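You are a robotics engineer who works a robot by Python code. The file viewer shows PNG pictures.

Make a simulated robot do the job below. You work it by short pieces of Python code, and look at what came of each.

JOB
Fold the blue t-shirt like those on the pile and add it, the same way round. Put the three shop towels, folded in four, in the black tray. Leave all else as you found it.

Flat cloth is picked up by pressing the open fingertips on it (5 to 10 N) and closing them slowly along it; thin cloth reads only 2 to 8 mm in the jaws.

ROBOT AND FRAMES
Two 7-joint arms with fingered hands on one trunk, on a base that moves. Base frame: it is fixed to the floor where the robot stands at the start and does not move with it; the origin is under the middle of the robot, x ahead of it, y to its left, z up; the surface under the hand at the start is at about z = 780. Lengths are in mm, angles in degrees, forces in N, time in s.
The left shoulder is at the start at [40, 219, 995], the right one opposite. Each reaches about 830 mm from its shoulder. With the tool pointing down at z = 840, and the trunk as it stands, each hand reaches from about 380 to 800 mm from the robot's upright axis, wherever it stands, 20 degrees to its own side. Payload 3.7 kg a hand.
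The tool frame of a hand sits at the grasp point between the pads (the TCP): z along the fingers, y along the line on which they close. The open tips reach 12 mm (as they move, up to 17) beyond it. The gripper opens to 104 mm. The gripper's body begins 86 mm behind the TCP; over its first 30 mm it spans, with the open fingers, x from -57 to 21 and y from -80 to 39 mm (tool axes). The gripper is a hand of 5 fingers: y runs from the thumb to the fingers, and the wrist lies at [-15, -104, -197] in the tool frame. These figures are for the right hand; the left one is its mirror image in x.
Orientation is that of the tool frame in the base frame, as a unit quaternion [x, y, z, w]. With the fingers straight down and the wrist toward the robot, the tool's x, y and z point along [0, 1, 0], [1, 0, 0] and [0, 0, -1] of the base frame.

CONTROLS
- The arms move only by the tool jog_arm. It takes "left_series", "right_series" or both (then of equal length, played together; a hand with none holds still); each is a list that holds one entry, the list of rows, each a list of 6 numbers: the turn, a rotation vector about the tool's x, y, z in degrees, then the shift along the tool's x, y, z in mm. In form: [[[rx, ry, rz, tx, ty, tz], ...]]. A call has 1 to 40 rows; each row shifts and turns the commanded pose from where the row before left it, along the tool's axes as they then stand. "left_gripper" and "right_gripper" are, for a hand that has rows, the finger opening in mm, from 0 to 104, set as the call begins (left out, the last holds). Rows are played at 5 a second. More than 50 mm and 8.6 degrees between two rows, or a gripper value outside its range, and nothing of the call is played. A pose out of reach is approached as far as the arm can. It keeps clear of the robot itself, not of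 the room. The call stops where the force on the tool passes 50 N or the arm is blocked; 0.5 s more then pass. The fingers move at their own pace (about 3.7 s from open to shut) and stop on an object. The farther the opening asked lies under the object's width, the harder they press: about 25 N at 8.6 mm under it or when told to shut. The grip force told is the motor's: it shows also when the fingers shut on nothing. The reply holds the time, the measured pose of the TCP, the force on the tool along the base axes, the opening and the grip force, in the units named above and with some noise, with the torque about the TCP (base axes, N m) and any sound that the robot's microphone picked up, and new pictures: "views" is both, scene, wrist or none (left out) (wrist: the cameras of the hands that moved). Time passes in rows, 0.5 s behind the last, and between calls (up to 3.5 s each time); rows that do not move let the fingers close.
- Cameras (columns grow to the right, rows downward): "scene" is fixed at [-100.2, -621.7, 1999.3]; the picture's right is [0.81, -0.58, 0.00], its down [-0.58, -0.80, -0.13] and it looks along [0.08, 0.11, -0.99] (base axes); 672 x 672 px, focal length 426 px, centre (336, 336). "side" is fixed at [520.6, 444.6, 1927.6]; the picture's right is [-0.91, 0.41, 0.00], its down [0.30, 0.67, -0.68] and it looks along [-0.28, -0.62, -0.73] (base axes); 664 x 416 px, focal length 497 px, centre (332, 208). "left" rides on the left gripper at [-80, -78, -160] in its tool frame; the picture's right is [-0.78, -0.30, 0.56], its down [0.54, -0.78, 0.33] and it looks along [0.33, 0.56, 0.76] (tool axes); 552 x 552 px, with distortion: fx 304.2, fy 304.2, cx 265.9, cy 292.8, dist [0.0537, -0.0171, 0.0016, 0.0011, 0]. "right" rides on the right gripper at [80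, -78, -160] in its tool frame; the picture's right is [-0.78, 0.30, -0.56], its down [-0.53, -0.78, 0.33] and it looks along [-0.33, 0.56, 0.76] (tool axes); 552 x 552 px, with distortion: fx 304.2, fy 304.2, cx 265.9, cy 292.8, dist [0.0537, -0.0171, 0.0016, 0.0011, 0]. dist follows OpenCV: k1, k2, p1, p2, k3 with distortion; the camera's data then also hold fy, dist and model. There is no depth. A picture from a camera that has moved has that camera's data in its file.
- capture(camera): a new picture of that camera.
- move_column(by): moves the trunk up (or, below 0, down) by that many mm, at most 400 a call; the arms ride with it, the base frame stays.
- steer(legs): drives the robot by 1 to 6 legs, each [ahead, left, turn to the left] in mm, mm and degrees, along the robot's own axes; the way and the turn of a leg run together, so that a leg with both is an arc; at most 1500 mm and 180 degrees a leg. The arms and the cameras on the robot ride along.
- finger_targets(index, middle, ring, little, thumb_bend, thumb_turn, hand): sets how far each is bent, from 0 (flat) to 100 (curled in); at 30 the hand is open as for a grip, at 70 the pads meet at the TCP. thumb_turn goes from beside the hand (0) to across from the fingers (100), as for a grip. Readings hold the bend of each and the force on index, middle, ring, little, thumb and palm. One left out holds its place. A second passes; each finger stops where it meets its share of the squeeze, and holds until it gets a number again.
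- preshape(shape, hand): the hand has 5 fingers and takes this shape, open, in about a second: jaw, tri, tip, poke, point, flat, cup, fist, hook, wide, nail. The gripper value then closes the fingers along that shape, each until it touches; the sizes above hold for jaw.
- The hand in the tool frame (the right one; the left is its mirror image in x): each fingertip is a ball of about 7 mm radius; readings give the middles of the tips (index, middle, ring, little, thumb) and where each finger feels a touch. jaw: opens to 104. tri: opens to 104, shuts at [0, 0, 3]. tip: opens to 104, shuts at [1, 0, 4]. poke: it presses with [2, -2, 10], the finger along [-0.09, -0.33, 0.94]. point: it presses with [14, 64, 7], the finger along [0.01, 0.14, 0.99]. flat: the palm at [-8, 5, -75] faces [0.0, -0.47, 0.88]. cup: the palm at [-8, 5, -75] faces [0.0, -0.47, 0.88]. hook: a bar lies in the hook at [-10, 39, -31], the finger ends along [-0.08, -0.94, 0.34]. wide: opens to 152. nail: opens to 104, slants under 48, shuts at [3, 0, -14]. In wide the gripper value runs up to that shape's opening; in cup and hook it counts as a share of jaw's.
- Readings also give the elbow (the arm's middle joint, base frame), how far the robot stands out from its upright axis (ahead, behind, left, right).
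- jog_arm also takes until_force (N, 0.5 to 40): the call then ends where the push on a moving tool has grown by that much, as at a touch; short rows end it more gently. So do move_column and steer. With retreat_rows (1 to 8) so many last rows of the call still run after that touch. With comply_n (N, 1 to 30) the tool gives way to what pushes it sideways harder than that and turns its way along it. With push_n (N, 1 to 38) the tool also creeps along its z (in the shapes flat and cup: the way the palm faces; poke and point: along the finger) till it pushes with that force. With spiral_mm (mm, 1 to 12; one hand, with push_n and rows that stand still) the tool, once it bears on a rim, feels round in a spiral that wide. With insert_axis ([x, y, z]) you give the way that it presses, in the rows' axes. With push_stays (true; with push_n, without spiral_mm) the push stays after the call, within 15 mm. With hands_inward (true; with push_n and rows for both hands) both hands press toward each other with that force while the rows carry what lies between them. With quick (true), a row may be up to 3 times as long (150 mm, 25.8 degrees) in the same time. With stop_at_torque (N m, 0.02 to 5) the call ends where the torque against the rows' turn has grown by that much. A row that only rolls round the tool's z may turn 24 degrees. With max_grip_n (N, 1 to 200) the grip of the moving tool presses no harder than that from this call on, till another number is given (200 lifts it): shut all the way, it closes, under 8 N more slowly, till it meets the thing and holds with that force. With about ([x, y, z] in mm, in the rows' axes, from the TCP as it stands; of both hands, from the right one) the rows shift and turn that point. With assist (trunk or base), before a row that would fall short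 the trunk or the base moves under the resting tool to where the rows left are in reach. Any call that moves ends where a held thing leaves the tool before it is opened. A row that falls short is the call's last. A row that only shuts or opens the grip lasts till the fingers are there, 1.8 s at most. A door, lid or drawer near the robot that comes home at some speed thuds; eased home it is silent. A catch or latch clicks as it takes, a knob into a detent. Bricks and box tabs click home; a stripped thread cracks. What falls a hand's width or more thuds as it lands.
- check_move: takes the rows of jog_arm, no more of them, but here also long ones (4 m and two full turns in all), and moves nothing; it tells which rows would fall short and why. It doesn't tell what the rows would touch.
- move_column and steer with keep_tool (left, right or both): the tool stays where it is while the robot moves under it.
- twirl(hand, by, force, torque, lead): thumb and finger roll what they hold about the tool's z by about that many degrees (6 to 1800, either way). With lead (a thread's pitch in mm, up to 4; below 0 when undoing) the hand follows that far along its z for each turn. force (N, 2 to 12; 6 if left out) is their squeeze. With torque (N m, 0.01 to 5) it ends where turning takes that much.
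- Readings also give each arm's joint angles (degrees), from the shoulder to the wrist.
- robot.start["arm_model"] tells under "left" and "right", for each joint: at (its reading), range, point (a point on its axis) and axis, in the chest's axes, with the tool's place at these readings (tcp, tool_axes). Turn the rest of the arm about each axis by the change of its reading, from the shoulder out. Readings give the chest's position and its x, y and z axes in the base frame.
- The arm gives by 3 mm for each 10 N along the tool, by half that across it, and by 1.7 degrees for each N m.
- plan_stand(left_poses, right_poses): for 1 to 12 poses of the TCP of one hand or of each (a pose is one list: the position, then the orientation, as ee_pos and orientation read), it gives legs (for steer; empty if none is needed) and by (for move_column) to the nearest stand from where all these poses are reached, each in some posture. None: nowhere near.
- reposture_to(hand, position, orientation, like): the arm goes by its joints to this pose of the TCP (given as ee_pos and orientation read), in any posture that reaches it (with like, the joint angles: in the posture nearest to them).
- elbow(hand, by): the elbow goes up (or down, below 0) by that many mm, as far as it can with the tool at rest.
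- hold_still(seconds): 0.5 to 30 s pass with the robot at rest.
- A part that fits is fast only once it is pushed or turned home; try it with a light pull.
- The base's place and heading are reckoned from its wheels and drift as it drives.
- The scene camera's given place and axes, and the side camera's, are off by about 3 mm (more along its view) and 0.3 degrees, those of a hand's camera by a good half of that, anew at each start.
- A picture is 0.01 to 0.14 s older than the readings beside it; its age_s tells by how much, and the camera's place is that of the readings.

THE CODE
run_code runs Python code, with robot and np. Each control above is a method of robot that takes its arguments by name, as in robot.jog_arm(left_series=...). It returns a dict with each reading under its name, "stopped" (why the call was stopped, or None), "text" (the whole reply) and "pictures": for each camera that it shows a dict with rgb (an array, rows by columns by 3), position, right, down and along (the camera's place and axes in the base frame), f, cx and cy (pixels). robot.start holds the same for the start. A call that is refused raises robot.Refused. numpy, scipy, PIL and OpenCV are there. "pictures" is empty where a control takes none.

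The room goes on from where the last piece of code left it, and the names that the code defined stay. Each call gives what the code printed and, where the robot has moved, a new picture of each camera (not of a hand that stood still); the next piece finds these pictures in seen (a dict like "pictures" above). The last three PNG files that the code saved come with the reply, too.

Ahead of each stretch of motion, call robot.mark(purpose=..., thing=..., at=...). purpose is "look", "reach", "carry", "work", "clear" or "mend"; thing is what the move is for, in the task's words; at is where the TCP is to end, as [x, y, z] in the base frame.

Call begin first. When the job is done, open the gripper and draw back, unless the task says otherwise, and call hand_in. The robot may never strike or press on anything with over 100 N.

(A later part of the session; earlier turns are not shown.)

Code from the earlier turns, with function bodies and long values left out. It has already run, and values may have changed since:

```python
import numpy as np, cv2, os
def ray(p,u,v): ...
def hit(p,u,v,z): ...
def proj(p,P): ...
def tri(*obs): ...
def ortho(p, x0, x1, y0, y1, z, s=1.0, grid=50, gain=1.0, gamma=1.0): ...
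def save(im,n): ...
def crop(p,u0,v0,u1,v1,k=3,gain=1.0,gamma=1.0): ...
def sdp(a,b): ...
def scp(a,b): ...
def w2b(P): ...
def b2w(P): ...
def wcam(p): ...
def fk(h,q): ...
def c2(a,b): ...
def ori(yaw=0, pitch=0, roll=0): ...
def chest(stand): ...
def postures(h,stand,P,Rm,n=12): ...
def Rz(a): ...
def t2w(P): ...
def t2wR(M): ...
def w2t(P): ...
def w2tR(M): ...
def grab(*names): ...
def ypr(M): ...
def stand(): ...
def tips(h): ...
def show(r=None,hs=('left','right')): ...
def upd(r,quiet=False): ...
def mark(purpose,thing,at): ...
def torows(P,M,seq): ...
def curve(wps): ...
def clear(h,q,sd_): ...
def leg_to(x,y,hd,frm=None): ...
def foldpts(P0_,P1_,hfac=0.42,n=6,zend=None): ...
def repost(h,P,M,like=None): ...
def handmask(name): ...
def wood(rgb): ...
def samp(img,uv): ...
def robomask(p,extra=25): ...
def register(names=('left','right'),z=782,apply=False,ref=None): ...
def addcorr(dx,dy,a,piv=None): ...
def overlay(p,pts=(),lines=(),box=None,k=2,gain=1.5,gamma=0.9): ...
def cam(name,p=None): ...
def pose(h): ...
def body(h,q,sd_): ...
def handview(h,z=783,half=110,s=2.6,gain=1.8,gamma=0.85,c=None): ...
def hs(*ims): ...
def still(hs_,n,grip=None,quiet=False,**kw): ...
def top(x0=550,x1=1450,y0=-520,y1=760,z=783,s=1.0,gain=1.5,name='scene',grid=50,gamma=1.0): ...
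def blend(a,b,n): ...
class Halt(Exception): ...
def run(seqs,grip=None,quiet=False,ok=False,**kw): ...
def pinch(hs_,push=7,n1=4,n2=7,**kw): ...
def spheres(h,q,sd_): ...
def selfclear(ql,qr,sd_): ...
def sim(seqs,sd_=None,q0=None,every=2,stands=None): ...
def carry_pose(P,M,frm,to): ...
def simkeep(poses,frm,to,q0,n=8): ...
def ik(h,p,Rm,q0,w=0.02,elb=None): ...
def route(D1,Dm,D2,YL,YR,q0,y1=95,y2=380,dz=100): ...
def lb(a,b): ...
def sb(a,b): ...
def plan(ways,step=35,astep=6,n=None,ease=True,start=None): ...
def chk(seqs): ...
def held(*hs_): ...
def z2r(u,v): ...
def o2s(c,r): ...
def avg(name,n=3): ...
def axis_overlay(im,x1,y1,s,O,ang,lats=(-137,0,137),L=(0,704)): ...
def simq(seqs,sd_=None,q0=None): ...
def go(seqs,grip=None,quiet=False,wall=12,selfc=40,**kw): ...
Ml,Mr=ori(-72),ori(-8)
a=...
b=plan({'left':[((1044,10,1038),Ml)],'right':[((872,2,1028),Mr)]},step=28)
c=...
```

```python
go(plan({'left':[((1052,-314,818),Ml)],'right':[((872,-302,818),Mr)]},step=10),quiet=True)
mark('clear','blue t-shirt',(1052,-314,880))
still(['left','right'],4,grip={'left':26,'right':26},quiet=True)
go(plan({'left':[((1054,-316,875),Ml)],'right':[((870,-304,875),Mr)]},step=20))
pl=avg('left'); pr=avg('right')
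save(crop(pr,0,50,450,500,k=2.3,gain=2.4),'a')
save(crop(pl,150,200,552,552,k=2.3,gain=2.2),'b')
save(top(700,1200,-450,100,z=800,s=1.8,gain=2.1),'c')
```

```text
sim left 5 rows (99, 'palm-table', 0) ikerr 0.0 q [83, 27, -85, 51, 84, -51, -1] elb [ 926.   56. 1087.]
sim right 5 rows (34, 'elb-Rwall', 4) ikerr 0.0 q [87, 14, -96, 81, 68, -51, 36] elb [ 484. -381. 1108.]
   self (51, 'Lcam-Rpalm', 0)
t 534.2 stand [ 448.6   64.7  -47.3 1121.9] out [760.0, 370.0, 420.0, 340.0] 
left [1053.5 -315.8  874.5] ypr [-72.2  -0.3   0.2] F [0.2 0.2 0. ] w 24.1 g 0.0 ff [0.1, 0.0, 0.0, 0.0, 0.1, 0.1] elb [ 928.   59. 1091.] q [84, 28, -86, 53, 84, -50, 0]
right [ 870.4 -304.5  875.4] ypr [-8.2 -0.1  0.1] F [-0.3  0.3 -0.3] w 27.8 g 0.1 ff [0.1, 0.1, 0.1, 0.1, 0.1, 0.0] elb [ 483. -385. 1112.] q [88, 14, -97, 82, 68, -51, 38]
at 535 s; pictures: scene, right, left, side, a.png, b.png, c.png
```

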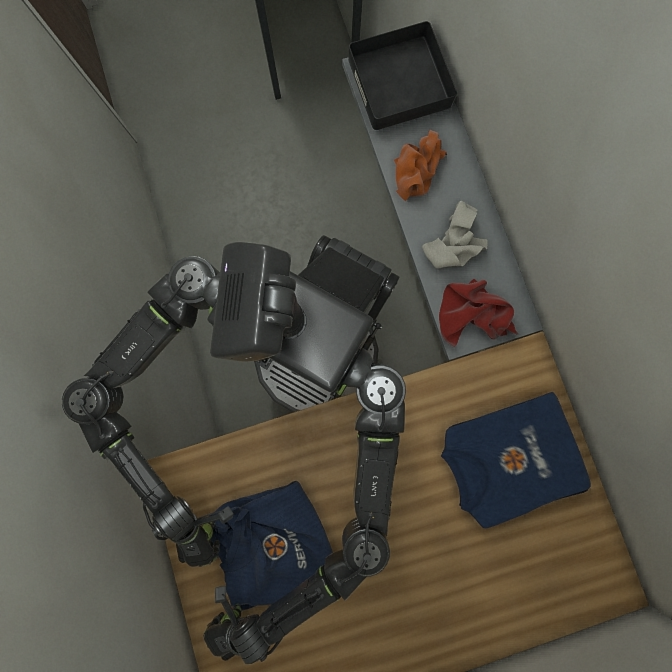

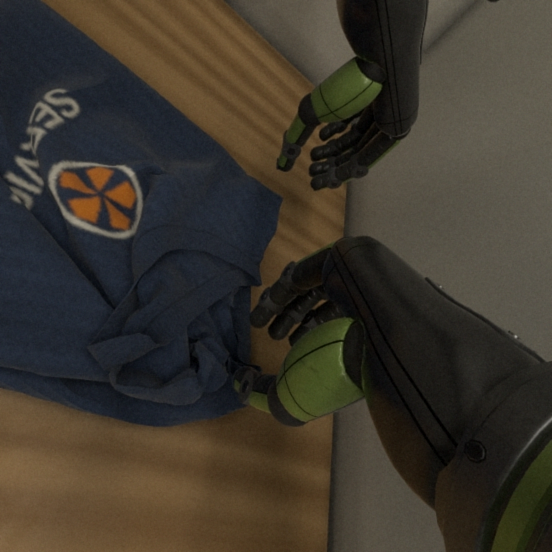

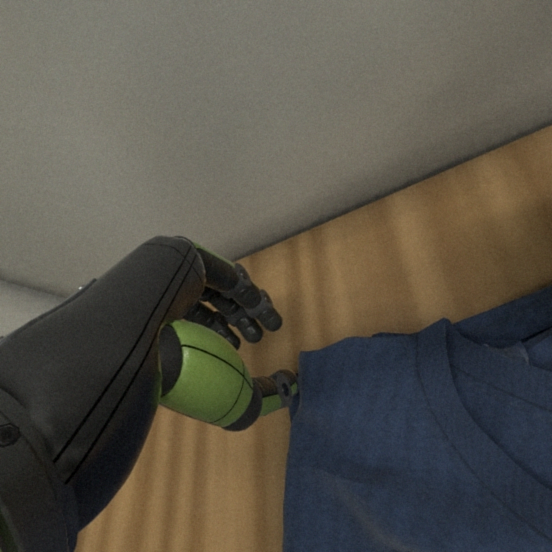

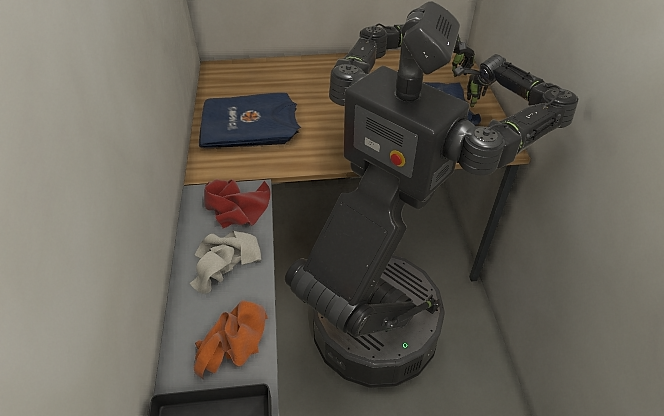

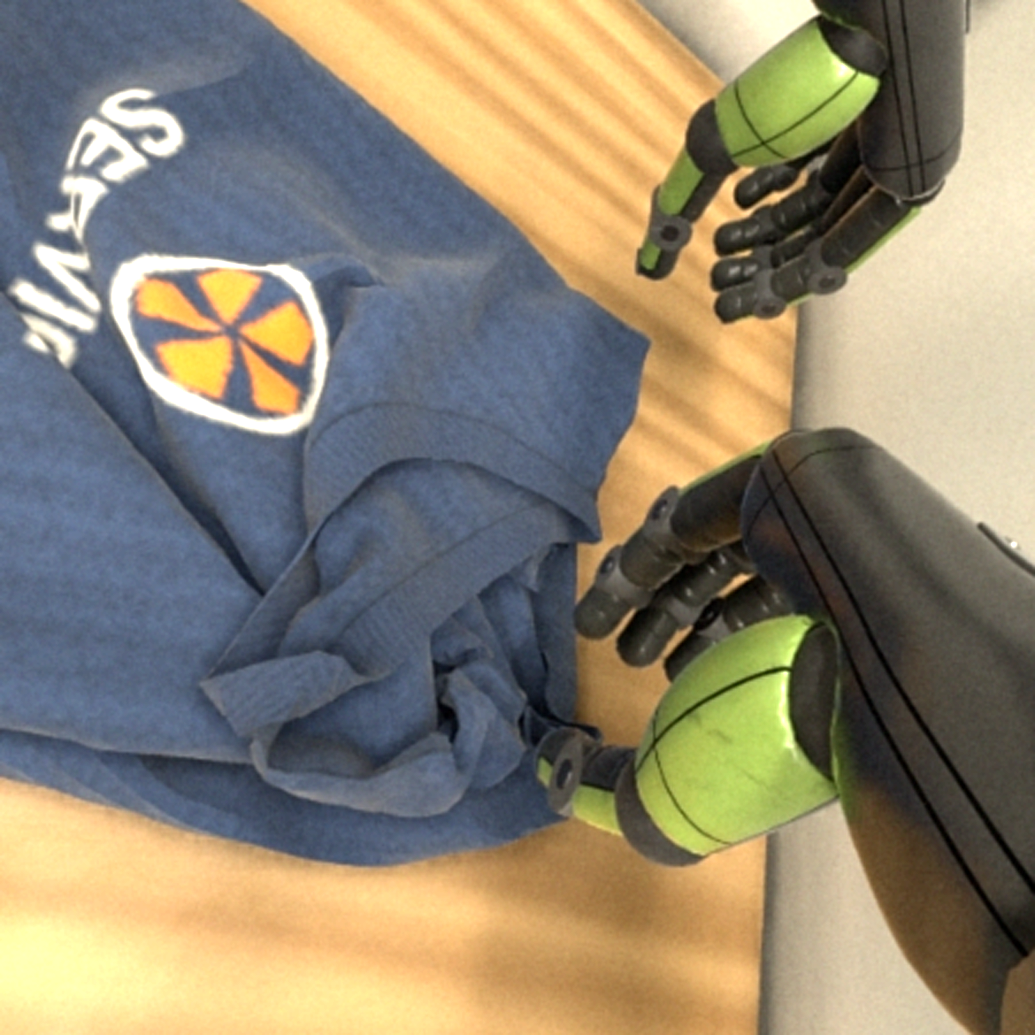

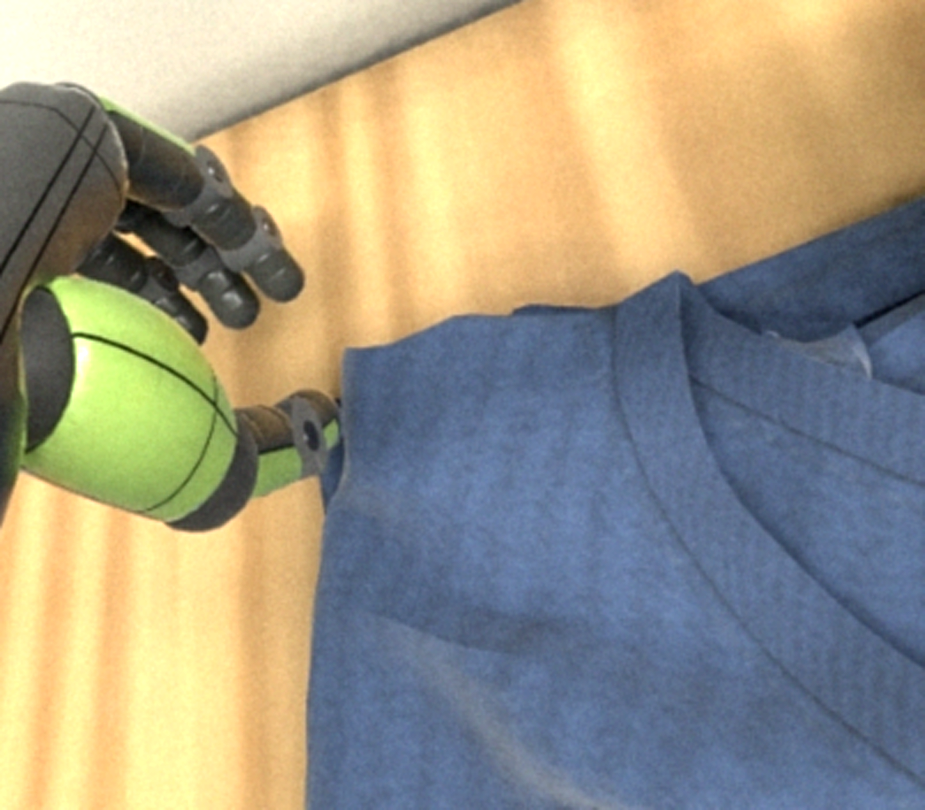

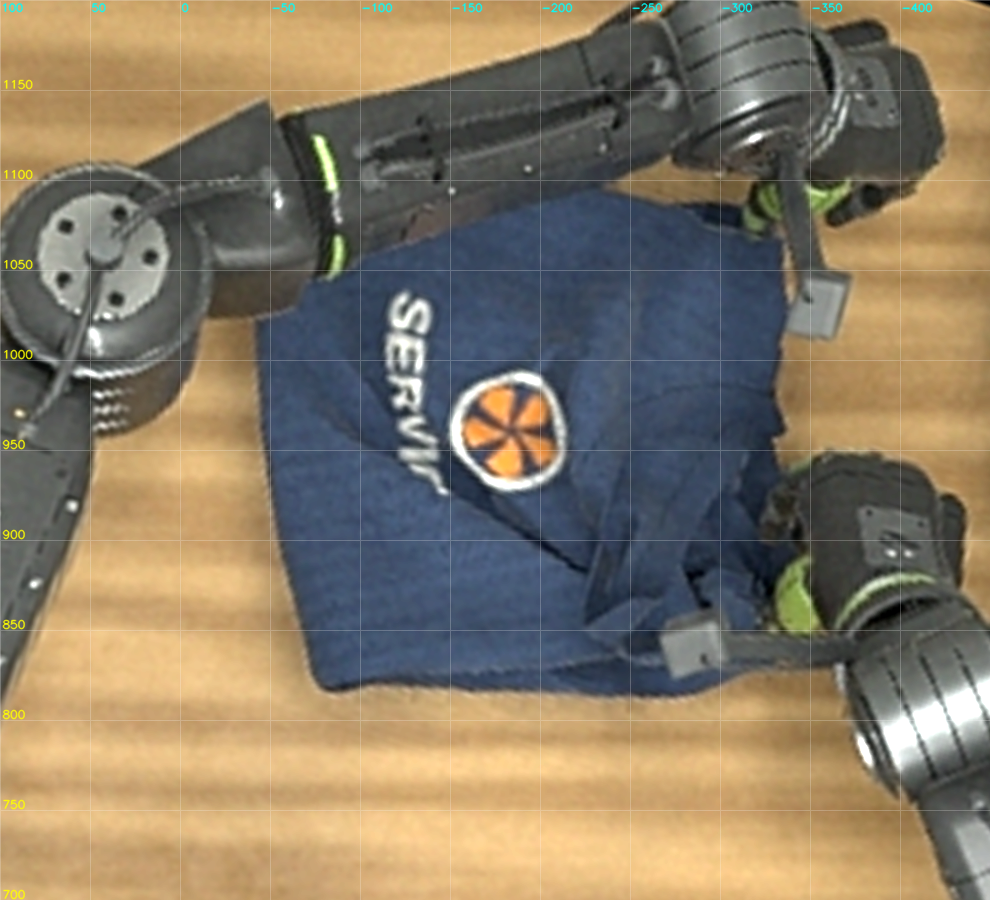

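```python
ps=cam('scene')
def sp(X,Y,z): return tuple(np.ravel(proj(ps,np.array([X,Y,z],float)))[:2])
print('near tip',tri((pr,88.3,347.8),(ps,*sp(851.7,-225,800))))
print('far tip',tri((pr,260,284.8),(pl,444.8,318.3)),tri((pr,260,284.8),(ps,*sp(958,-335,800))),tri((pl,444.8,318.3),(ps,*sp(958,-335,800))))
print('far corner',tri((pr,648/2.3,50+342/2.3),(pl,150+345/2.3,200+350/2.3)))
print('logo',tri((pr,232/2.3,50+335/2.3),(ps,*sp(961,-184,800))))
save(ortho(pr,790,1120,-400,-150,812,s=3.2,grid=20,gain=2.5),'a')
```

```text
near tip (array([ 847.6, -216.8,  831.4]), [1.9, 1.9])
far tip (array([ 960.8, -330.7,  807.1]), [2.1, 2.1]) (array([ 953.8, -326.2,  817.2]), [2.6, 2.6]) (array([ 960.6, -337.9,  790.9]), [0.4, 0.4])
far corner (array([1058. , -321.4,  828.9]), [1.6, 1.6])
logo (array([ 954.7, -178.9,  822.9]), [0.4, 0.4])
at 535 s; pictures: a.png
```

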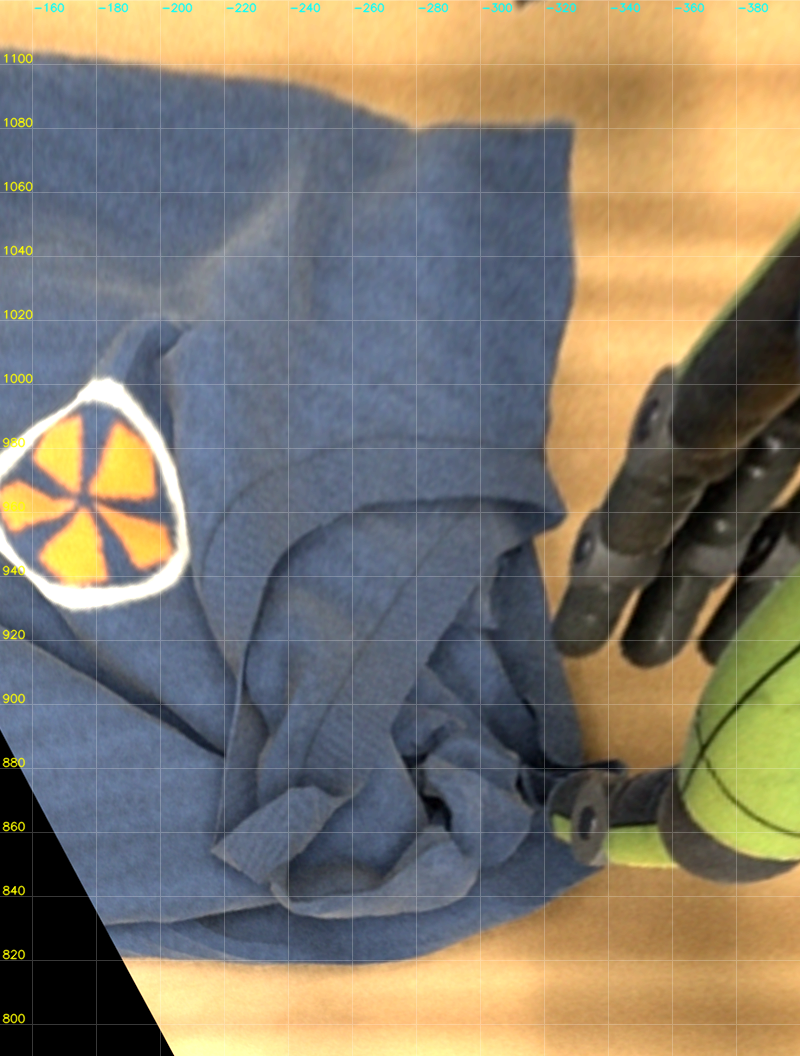

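```python
mark('work','blue t-shirt',(856,-228,828))
a=plan({'left':[((1080,-320,885),ori(-65)),((1090,-322,885),ori(-62))],'right':[((860,-255,880),ori(-28)),((856,-229,850),ori(-38))]},step=25)
go(a,grip={'right':34})
pr=avg('right')
save(crop(pr,100,200,400,500,k=3,gain=2.4),'a')
save(handview('right',z=826,half=70,s=4.5,gain=2.4),'b')
```

```text
sim left 7 rows (101, 'if-Rwall', 6) ikerr 0.0 q [85, 22, -87, 40, 83, -51, 4] elb [ 915.   31. 1097.]
sim right 7 rows (35, 'elb-Rwall', 0) ikerr 0.0 q [82, 4, -95, 90, 45, -78, 83] elb [ 528. -345. 1079.]
   self (54, 'Lcam-Rpalm', 0)
t 536.7 stand [ 448.6   64.7  -47.3 1121.8] out [780.0, 370.0, 390.0, 280.0] 
left [1089.8 -321.8  885.6] ypr [-61.8   0.2  -0.3] F [-0.2 -0.1  0.1] w 24.1 g 0.0 ff [0.0, 0.0, 0.0, 0.0, 0.1, 0.0] elb [ 918.   38. 1098.] q [85, 24, -86, 43, 82, -51, 6]
right [ 855.6 -228.5  850.7] ypr [-37.9   0.1   0.1] F [-0.4  0.4 -0.5] w 34.4 g 0.1 ff [0.1, 0.0, 0.0, 0.0, 0.0, 0.1] elb [ 531. -348. 1101.] q [87, 4, -100, 91, 48, -76, 88]
at 537 s; pictures: scene, right, left, side, a.png, b.png
```

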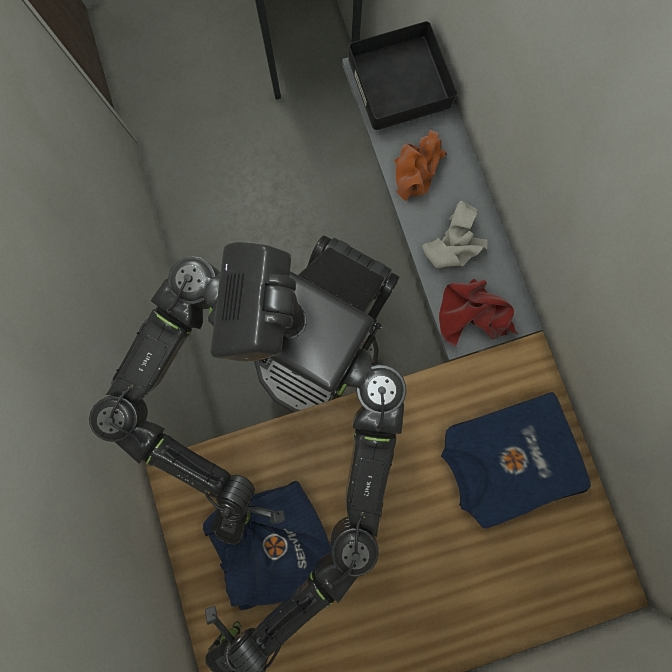

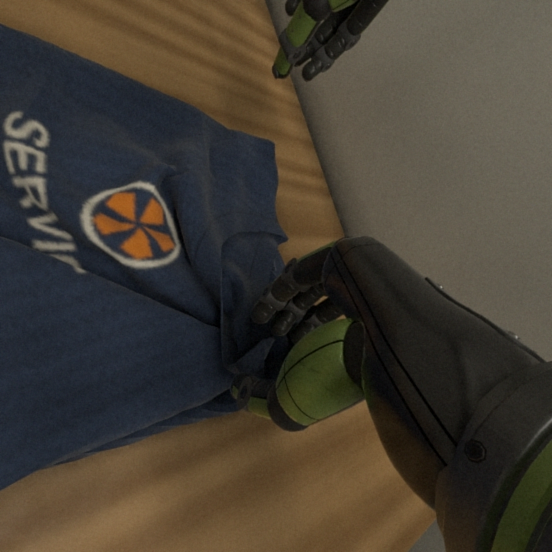

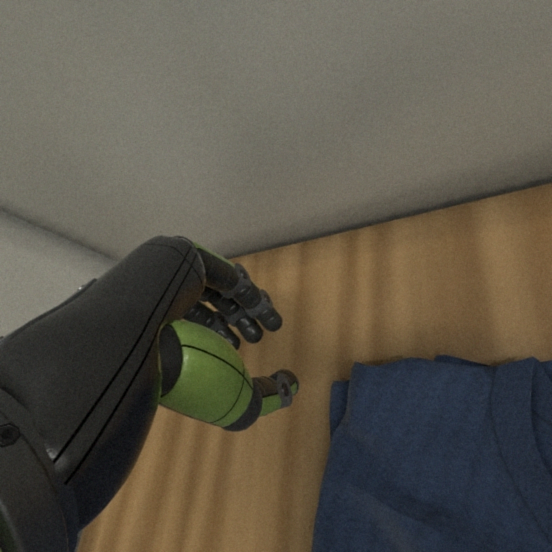

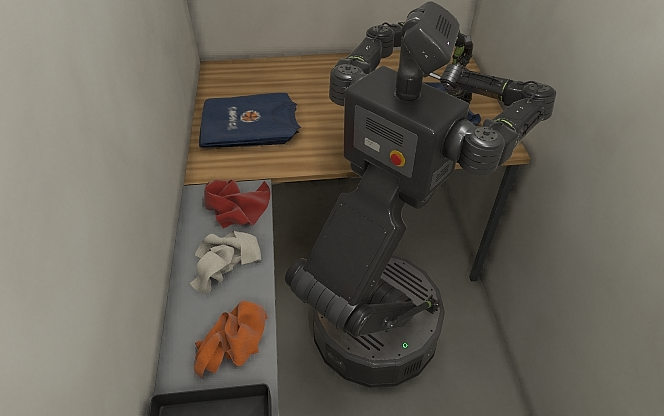

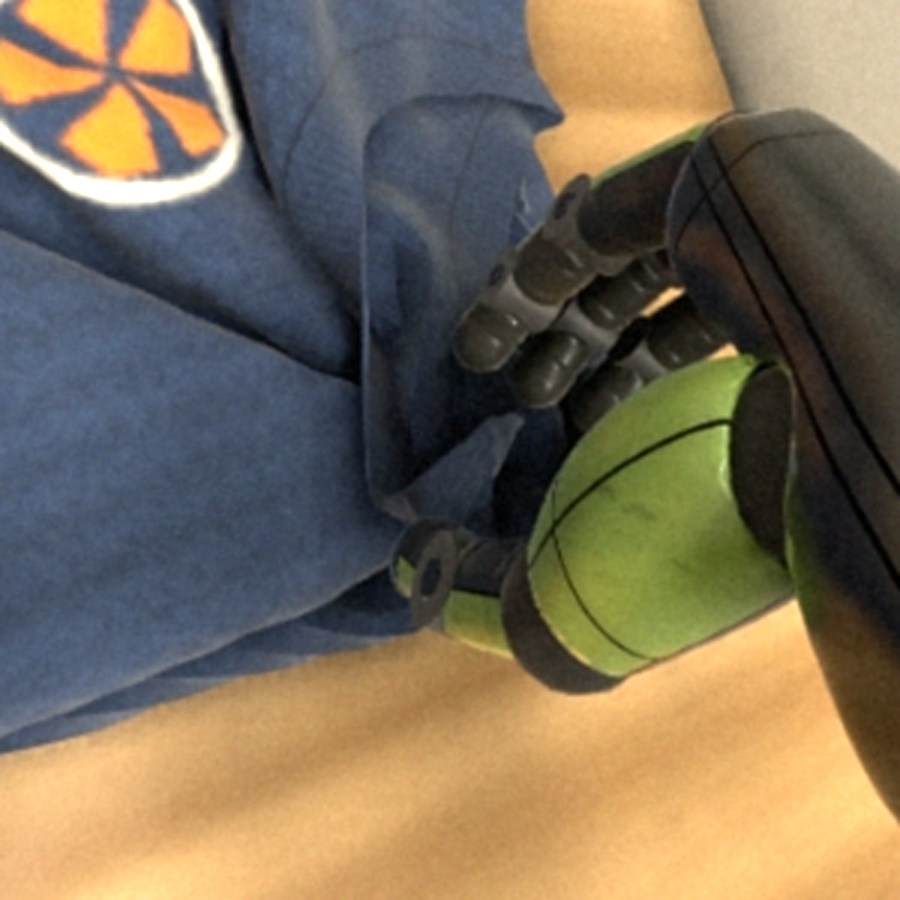

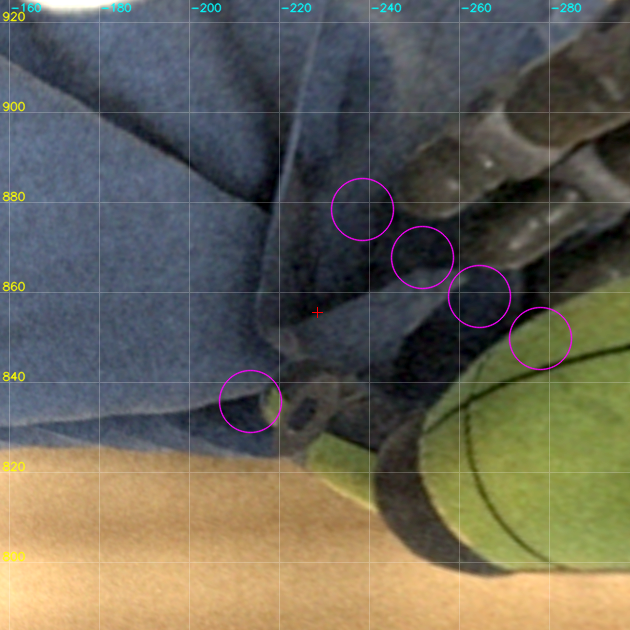

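```python
go(plan({'right':[((860,-226,823),ori(-38))]},n=3),quiet=True)
still(['right'],7,grip={'right':0})
print(held('right'))
go(plan({'right':[((860,-250,865),ori(-36)),((862,-290,880),ori(-30))]},step=14))
print(held('right'))
pr=avg('right')
save(crop(pr,0,50,450,500,k=2.3,gain=2.4),'a')
```

```text
t 541.3 stand [ 448.6   64.7  -47.3 1121.8] out [780.0, 370.0, 390.0, 280.0] 
left [1090.  -321.7  885.4] ypr [-62.    0.2  -0.1] F [-0.2 -0.1 -0.1] w 24.1 g 0.1 ff [0.0, 0.1, 0.0, 0.1, 0.1, 0.1] elb [ 918.   37. 1098.] q [85, 24, -86, 43, 82, -51, 6]
right [ 859.8 -225.8  822.2] ypr [-37.8   0.1   0.1] F [-0.2  0.7 -0.3] w 0.0 g 25.6 ff [0.0, 0.0, 0.0, 0.0, 0.1, 0.0] elb [ 535. -341. 1083.] q [84, 2, -101, 89, 46, -74, 88]
True
sim right 9 rows (43, 'elb-Rwall', 8) ikerr 0.0 q [84, 11, -90, 87, 51, -70, 65] elb [ 498. -370. 1089.]
   self (82, 'Lcam-Rpalm', 8)
t 543.5 stand [ 448.6   64.7  -47.3 1121.7] out [780.0, 370.0, 390.0, 320.0] 
left [1089.9 -321.8  885.4] ypr [-62.    0.2  -0.1] F [-0.2 -0.2  0. ] w 24.1 g 0.2 ff [0.1, 0.0, 0.1, 0.0, 0.0, 0.1] elb [ 918.   38. 1098.] q [85, 24, -86, 43, 82, -51, 6]
right [ 861.8 -290.6  879.9] ypr [-30.2   0.   -0.1] F [-0.3  0.7 -0.4] w 0.0 g 25.3 ff [0.0, 0.0, 0.1, 0.0, 0.0, 0.1] elb [ 500. -375. 1116.] q [89, 11, -97, 88, 55, -66, 70]
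True
at 544 s; pictures: scene, right, side, a.png
```

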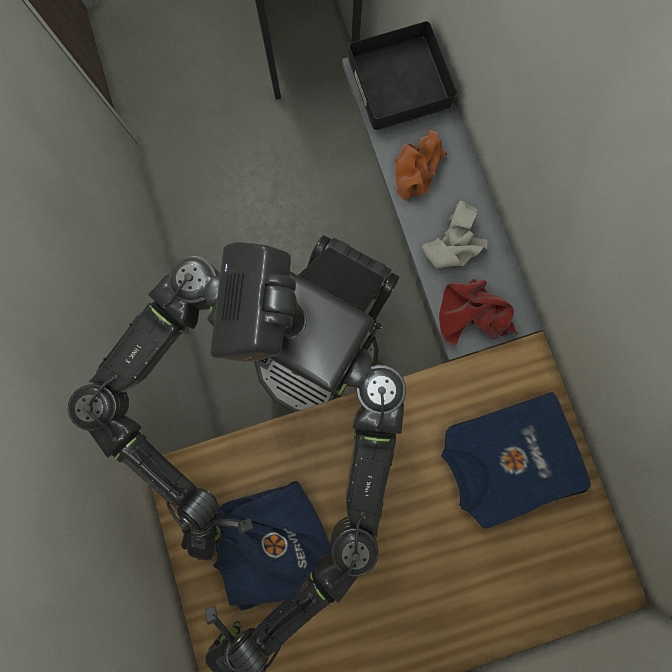

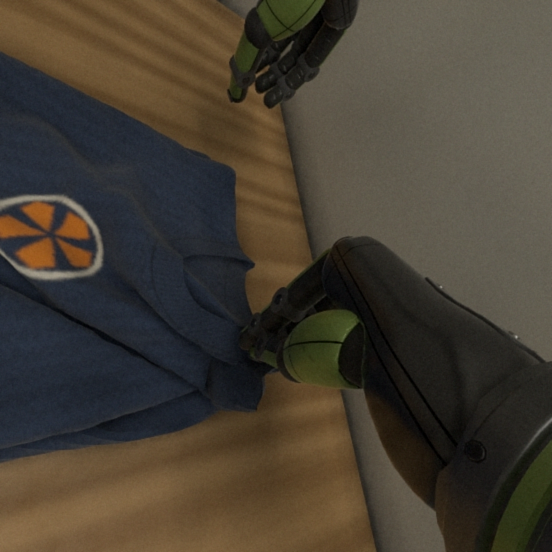

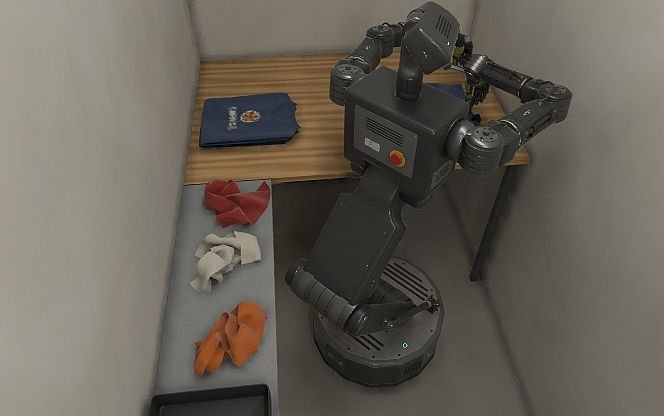

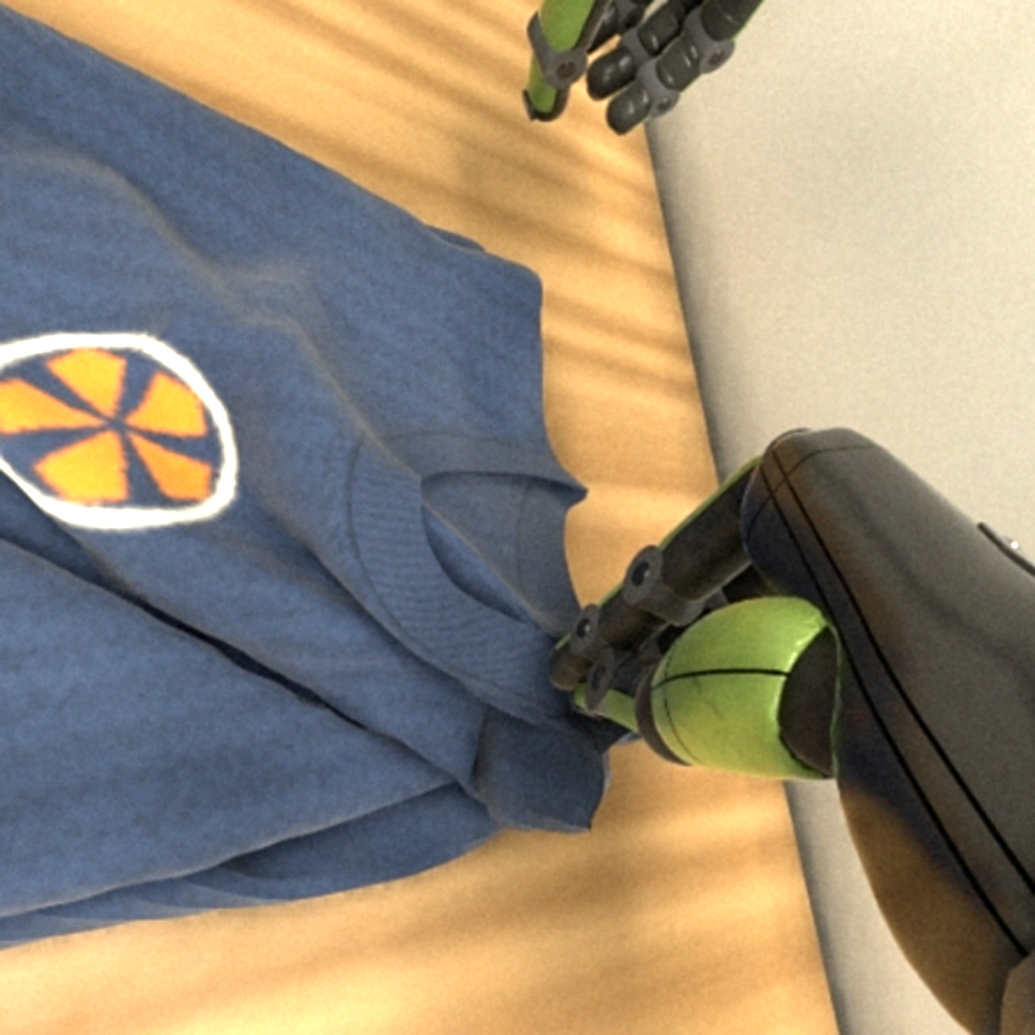

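```python
a=plan({'right':[((864,-345,868),ori(-26)),((866,-378,836),ori(-22,0,-8))]},step=14)
go(a,wall=10)
print(held('right'))
pr=avg('right')
save(crop(pr,0,50,450,500,k=2.3,gain=2.4),'a')
save(top(700,1200,-450,100,z=805,s=1.8,gain=2.1),'b')
```

```text
sim right 10 rows (29, 'lf-Rwall', 9) ikerr 0.0 q [86, 12, -101, 73, 57, -54, 47] elb [ 492. -375. 1097.]
   self (83, 'Lcam-Rpalm', 0)
t 546.4 stand [ 448.6   64.7  -47.3 1122.8] out [780.0, 370.0, 390.0, 340.0] 
left [1090.  -321.9  885.4] ypr [-62.    0.2  -0.1] F [-0.1 -0.3  0.1] w 24.1 g 0.0 ff [0.1, 0.0, 0.1, 0.0, 0.0, 0.0] elb [ 918.   38. 1099.] q [85, 24, -87, 43, 83, -50, 6]
right [ 866.7 -377.3  836.4] ypr [-22.2  -0.1  -7.8] F [-0.1  0.8 -0.5] w 0.0 g 25.2 ff [0.0, 0.1, 0.0, 0.1, 0.0, 0.1] elb [ 491. -379. 1101.] q [87, 13, -102, 75, 56, -55, 49]
True
at 547 s; pictures: scene, right, side, a.png, b.png
```

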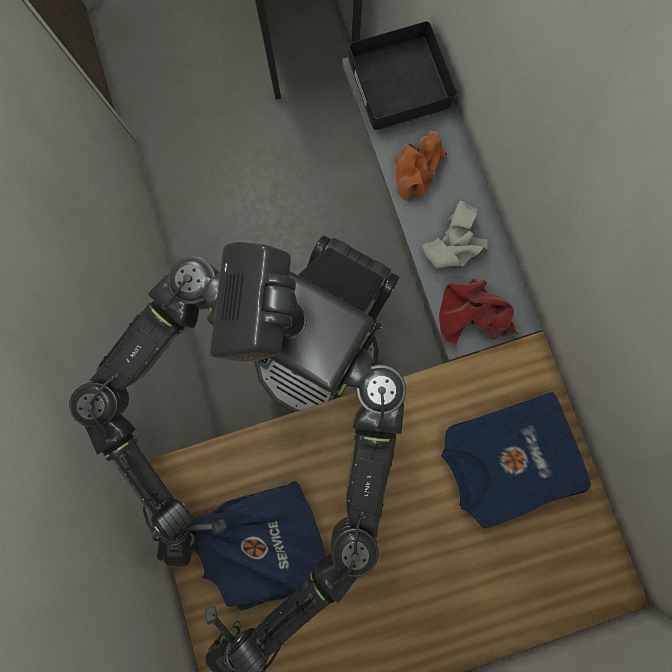

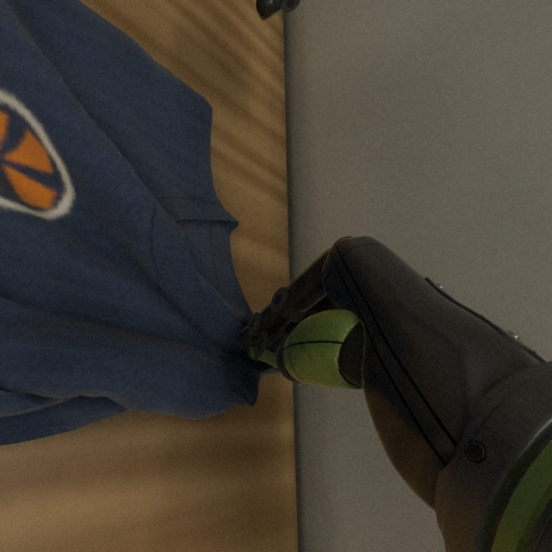

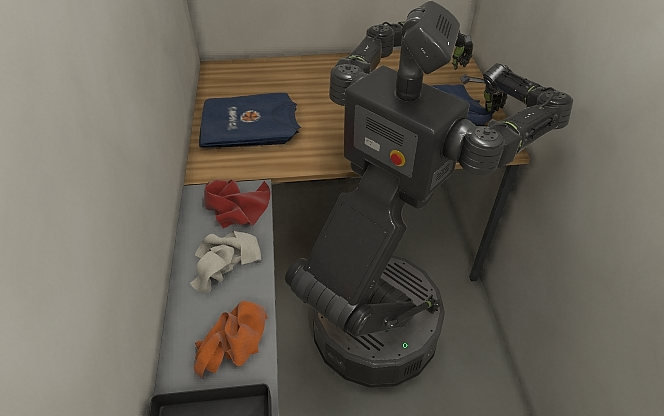

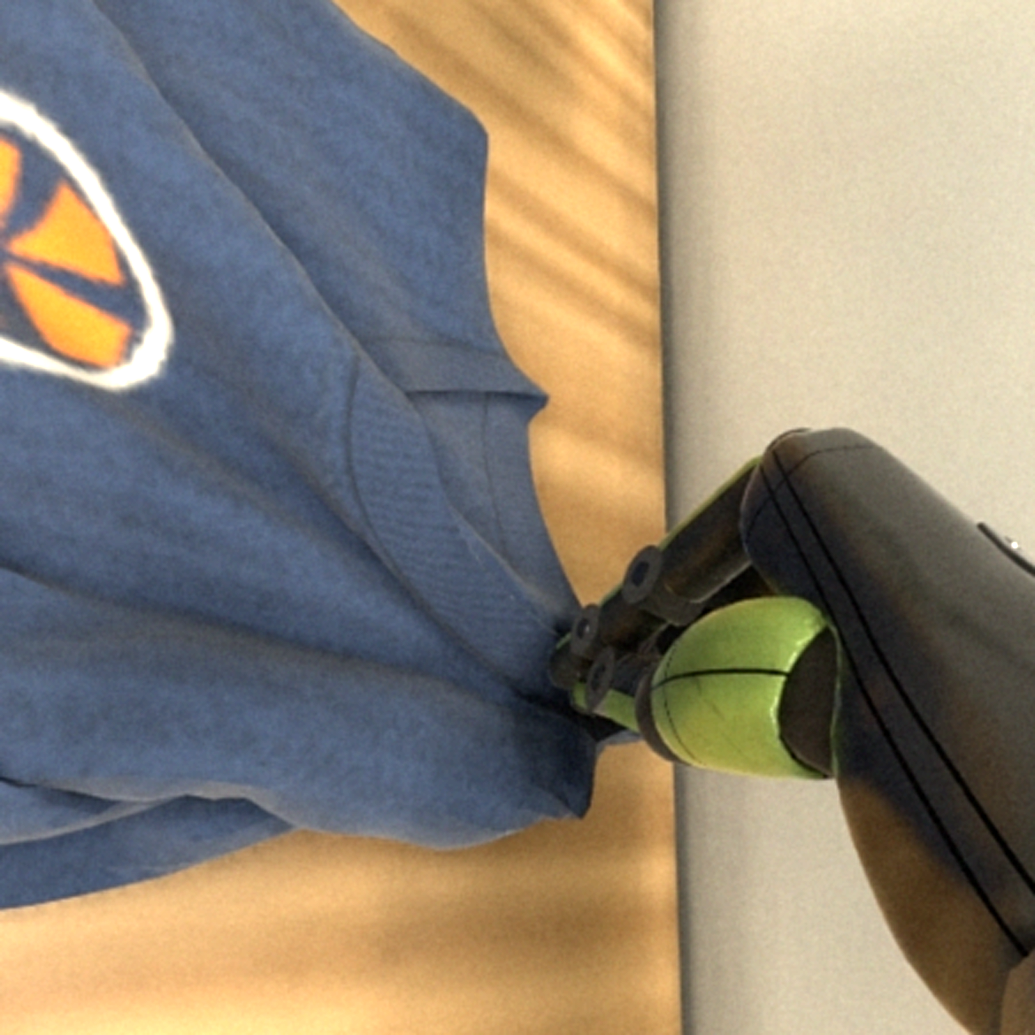

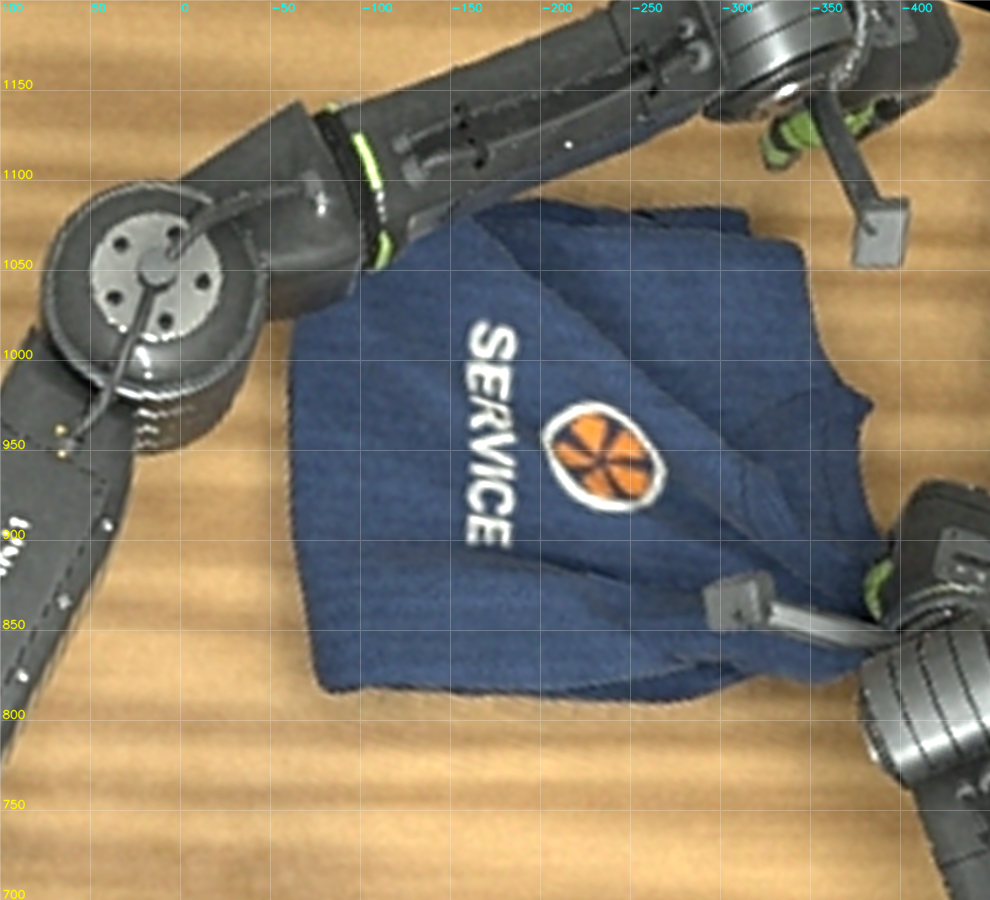

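```python
a=plan({'left':[((1052,-336,848),ori(-62))]},step=20)
go(a,grip={'left':32})
pl=avg('left'); pr=avg('right')
save(crop(pl,150,200,500,500,k=2.8,gain=2.2),'a')
save(handview('left',z=808,half=70,s=4.5,gain=2.2),'b')
save(crop(pr,100,0,400,300,k=2.8,gain=2.4),'c')
```

```text
sim left 5 rows (87, 'if-Rwall', 4) ikerr 0.0 q [82, 22, -90, 47, 78, -47, 15] elb [ 913.   32. 1082.]
   self (62, 'Lcam-Rpalm', 4)
t 548.1 stand [ 448.6   64.7  -47.3 1122.8] out [770.0, 370.0, 390.0, 340.0] 
left [1052.2 -336.   847.5] ypr [-62.   -0.2   0.3] F [-0.  -0.2  0.4] w 29.6 g 0.1 ff [0.0, 0.1, 0.0, 0.0, 0.1, 0.0] elb [ 915.   35. 1083.] q [82, 23, -90, 49, 76, -48, 16]
right [ 866.3 -377.3  836.3] ypr [-22.2  -0.1  -7.8] F [-0.1  0.9 -0.6] w 0.0 g 24.5 ff [0.0, 0.0, 0.0, 0.0, 0.1, 0.0] elb [ 491. -379. 1101.] q [87, 13, -102, 75, 56, -55, 49]
at 548 s; pictures: scene, left, side, a.png, b.png, c.png
```

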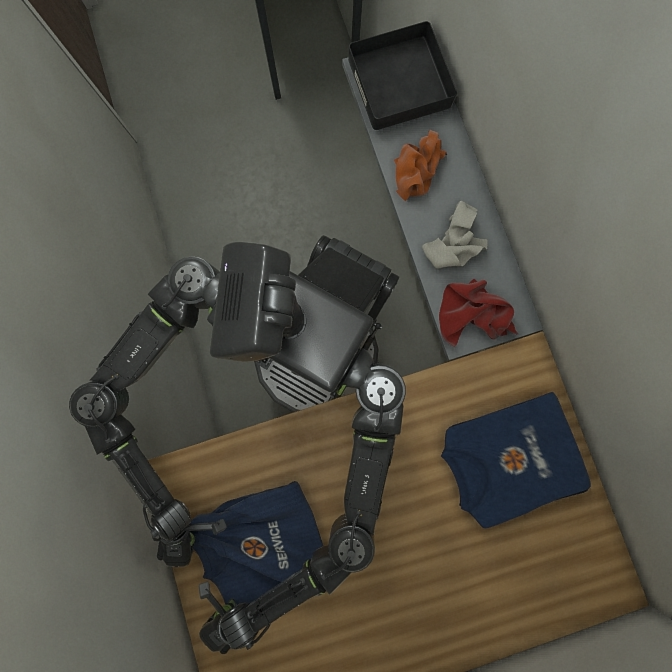

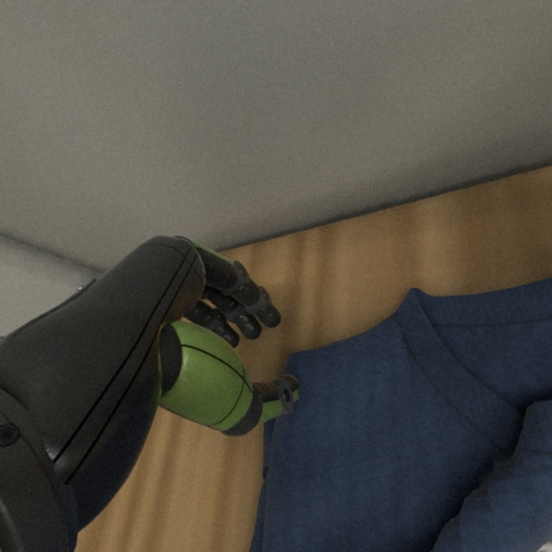

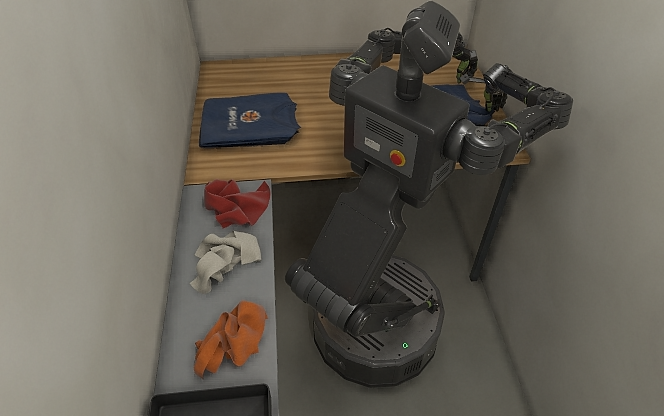

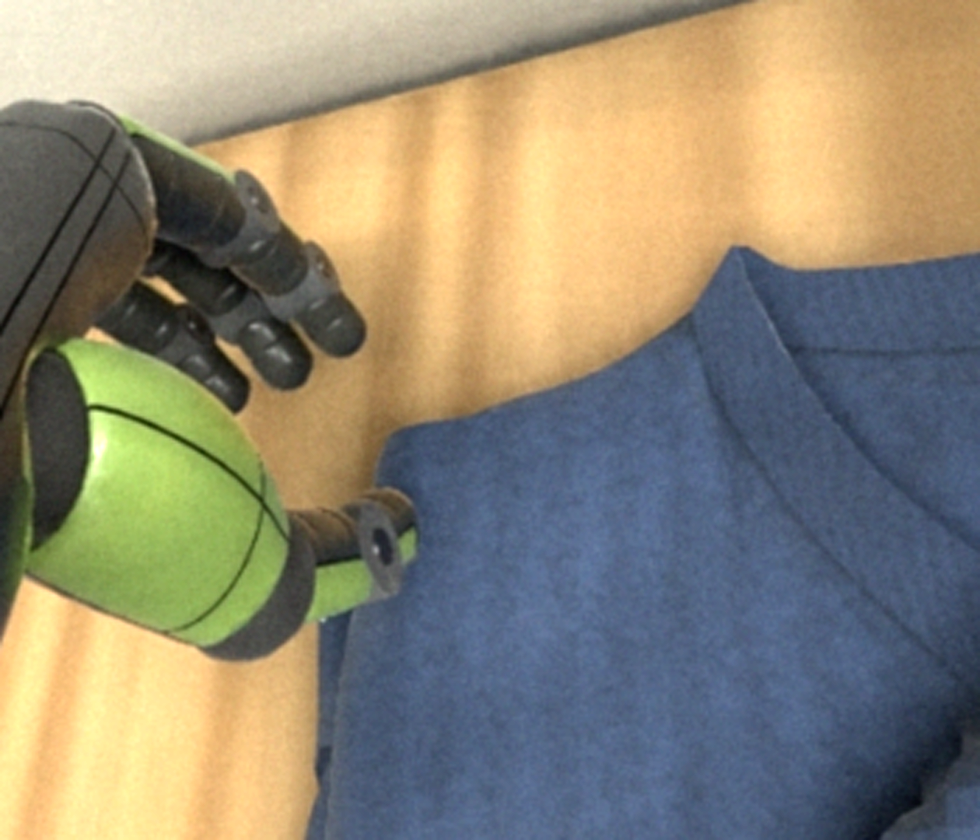

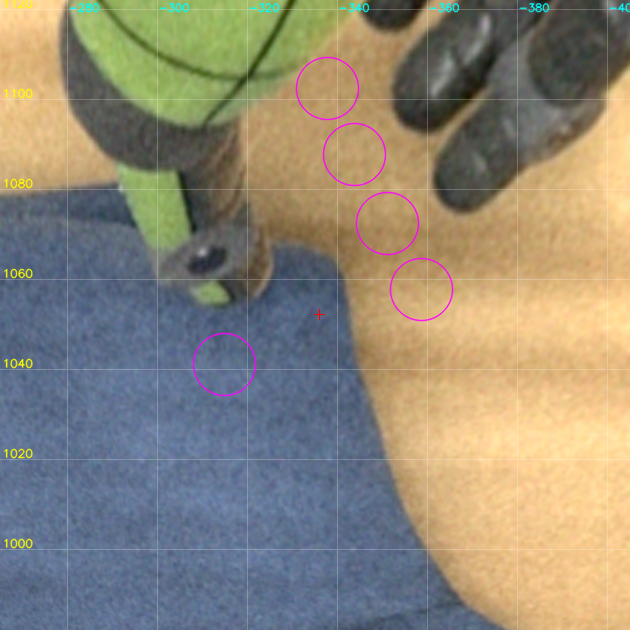

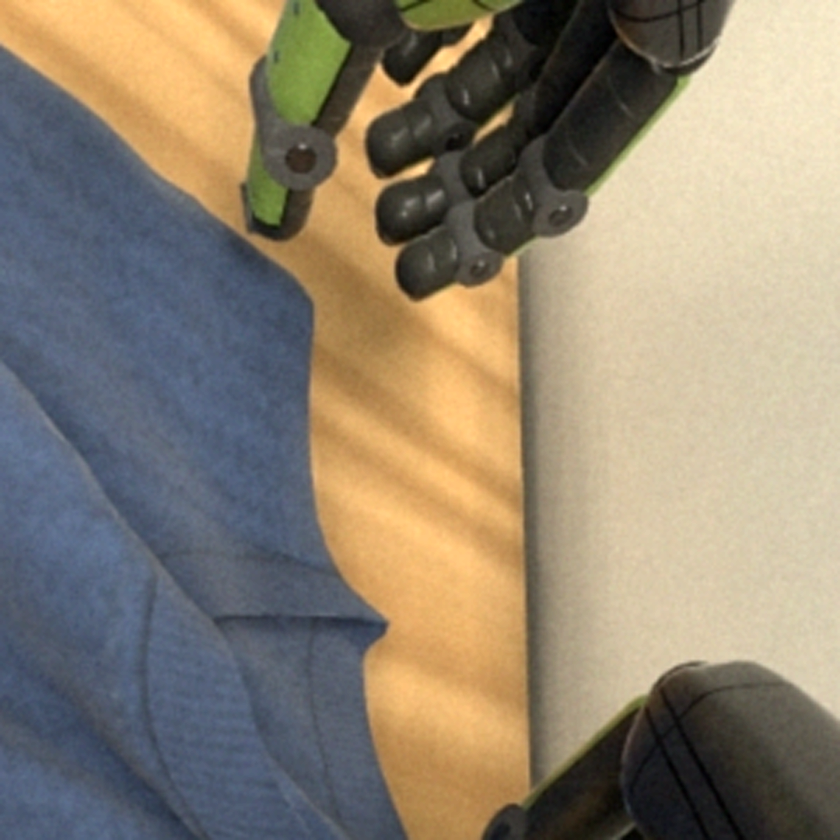

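```python
print(tri((pl,290,355.4),(pr,211.4,106)), tri((pl,150+737/2.8,200+248/2.8),(pr,100+388/2.8,627/2.8)))
```

```text
(array([1055.3, -336.3,  821.6]), [0.3, 0.3]) (array([ 979.1, -384. ,  799.3]), [1.3, 1.3])
at 548 s; pictures: none, as the robot has not moved
```

```python
go(plan({'left':[((1040,-332,815),ori(-62))]},n=4),quiet=True)
still(['left'],7,grip={'left':0})
print(held('left'),held('right'))
a=plan({'left':[((1058,-345,838),ori(-62)),((1074,-366,832),ori(-62))],'right':[((866,-381,838),ori(-22,0,-8)),((866,-388,830),ori(-22,0,-12))]},step=10)
go(a,wall=10)
print(held('left'),held('right'))
pr=avg('right')
save(crop(pr,0,0,450,500,k=2.1,gain=2.4),'a')
save(top(700,1200,-450,100,z=805,s=1.8,gain=2.1),'b')
```

```text
t 552.3 stand [ 448.6   64.7  -47.3 1122.8] out [740.0, 370.0, 400.0, 340.0] 
left [1039.8 -332.3  816. ] ypr [-62.    0.1  -0.2] F [-0.1 -0.6  0.1] w 0.0 g 24.6 ff [0.0, 0.0, 0.0, 0.0, 0.0, 0.1] elb [ 916.   41. 1072.] q [80, 24, -93, 52, 74, -44, 21]
right [ 866.4 -377.3  836.4] ypr [-22.2  -0.1  -7.8] F [-0.1  0.9 -0.6] w 0.0 g 24.8 ff [0.0, 0.1, 0.0, 0.0, 0.1, 0.1] elb [ 491. -379. 1101.] q [87, 13, -102, 75, 56, -55, 49]
True True
sim left 8 rows (59, 'if-Rwall', 7) ikerr 2.6 q [81, 2, -83, 8, 90, -45, -13] elb [ 846.  -49. 1074.]
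sim right 8 rows (22, 'lf-Rwall', 7) ikerr 0.0 q [86, 11, -103, 71, 55, -55, 48] elb [ 499. -370. 1099.]
   self (47, 'Lcam-Rpalm', 0)
Traceback (most recent call last):
  File "code149", line 5, in <module>
    go(a,wall=10)
    ~~^^^^^^^^^^^
  File "code121", line 11, in go
    if c<wall or s_<selfc or e>1.5: raise Halt('predicted too tight')
                                    ^^^^^^^^^^^^^^^^^^^^^^^^^^^^^^^^^
Halt: predicted too tight
at 552 s; pictures: scene, left, side
```

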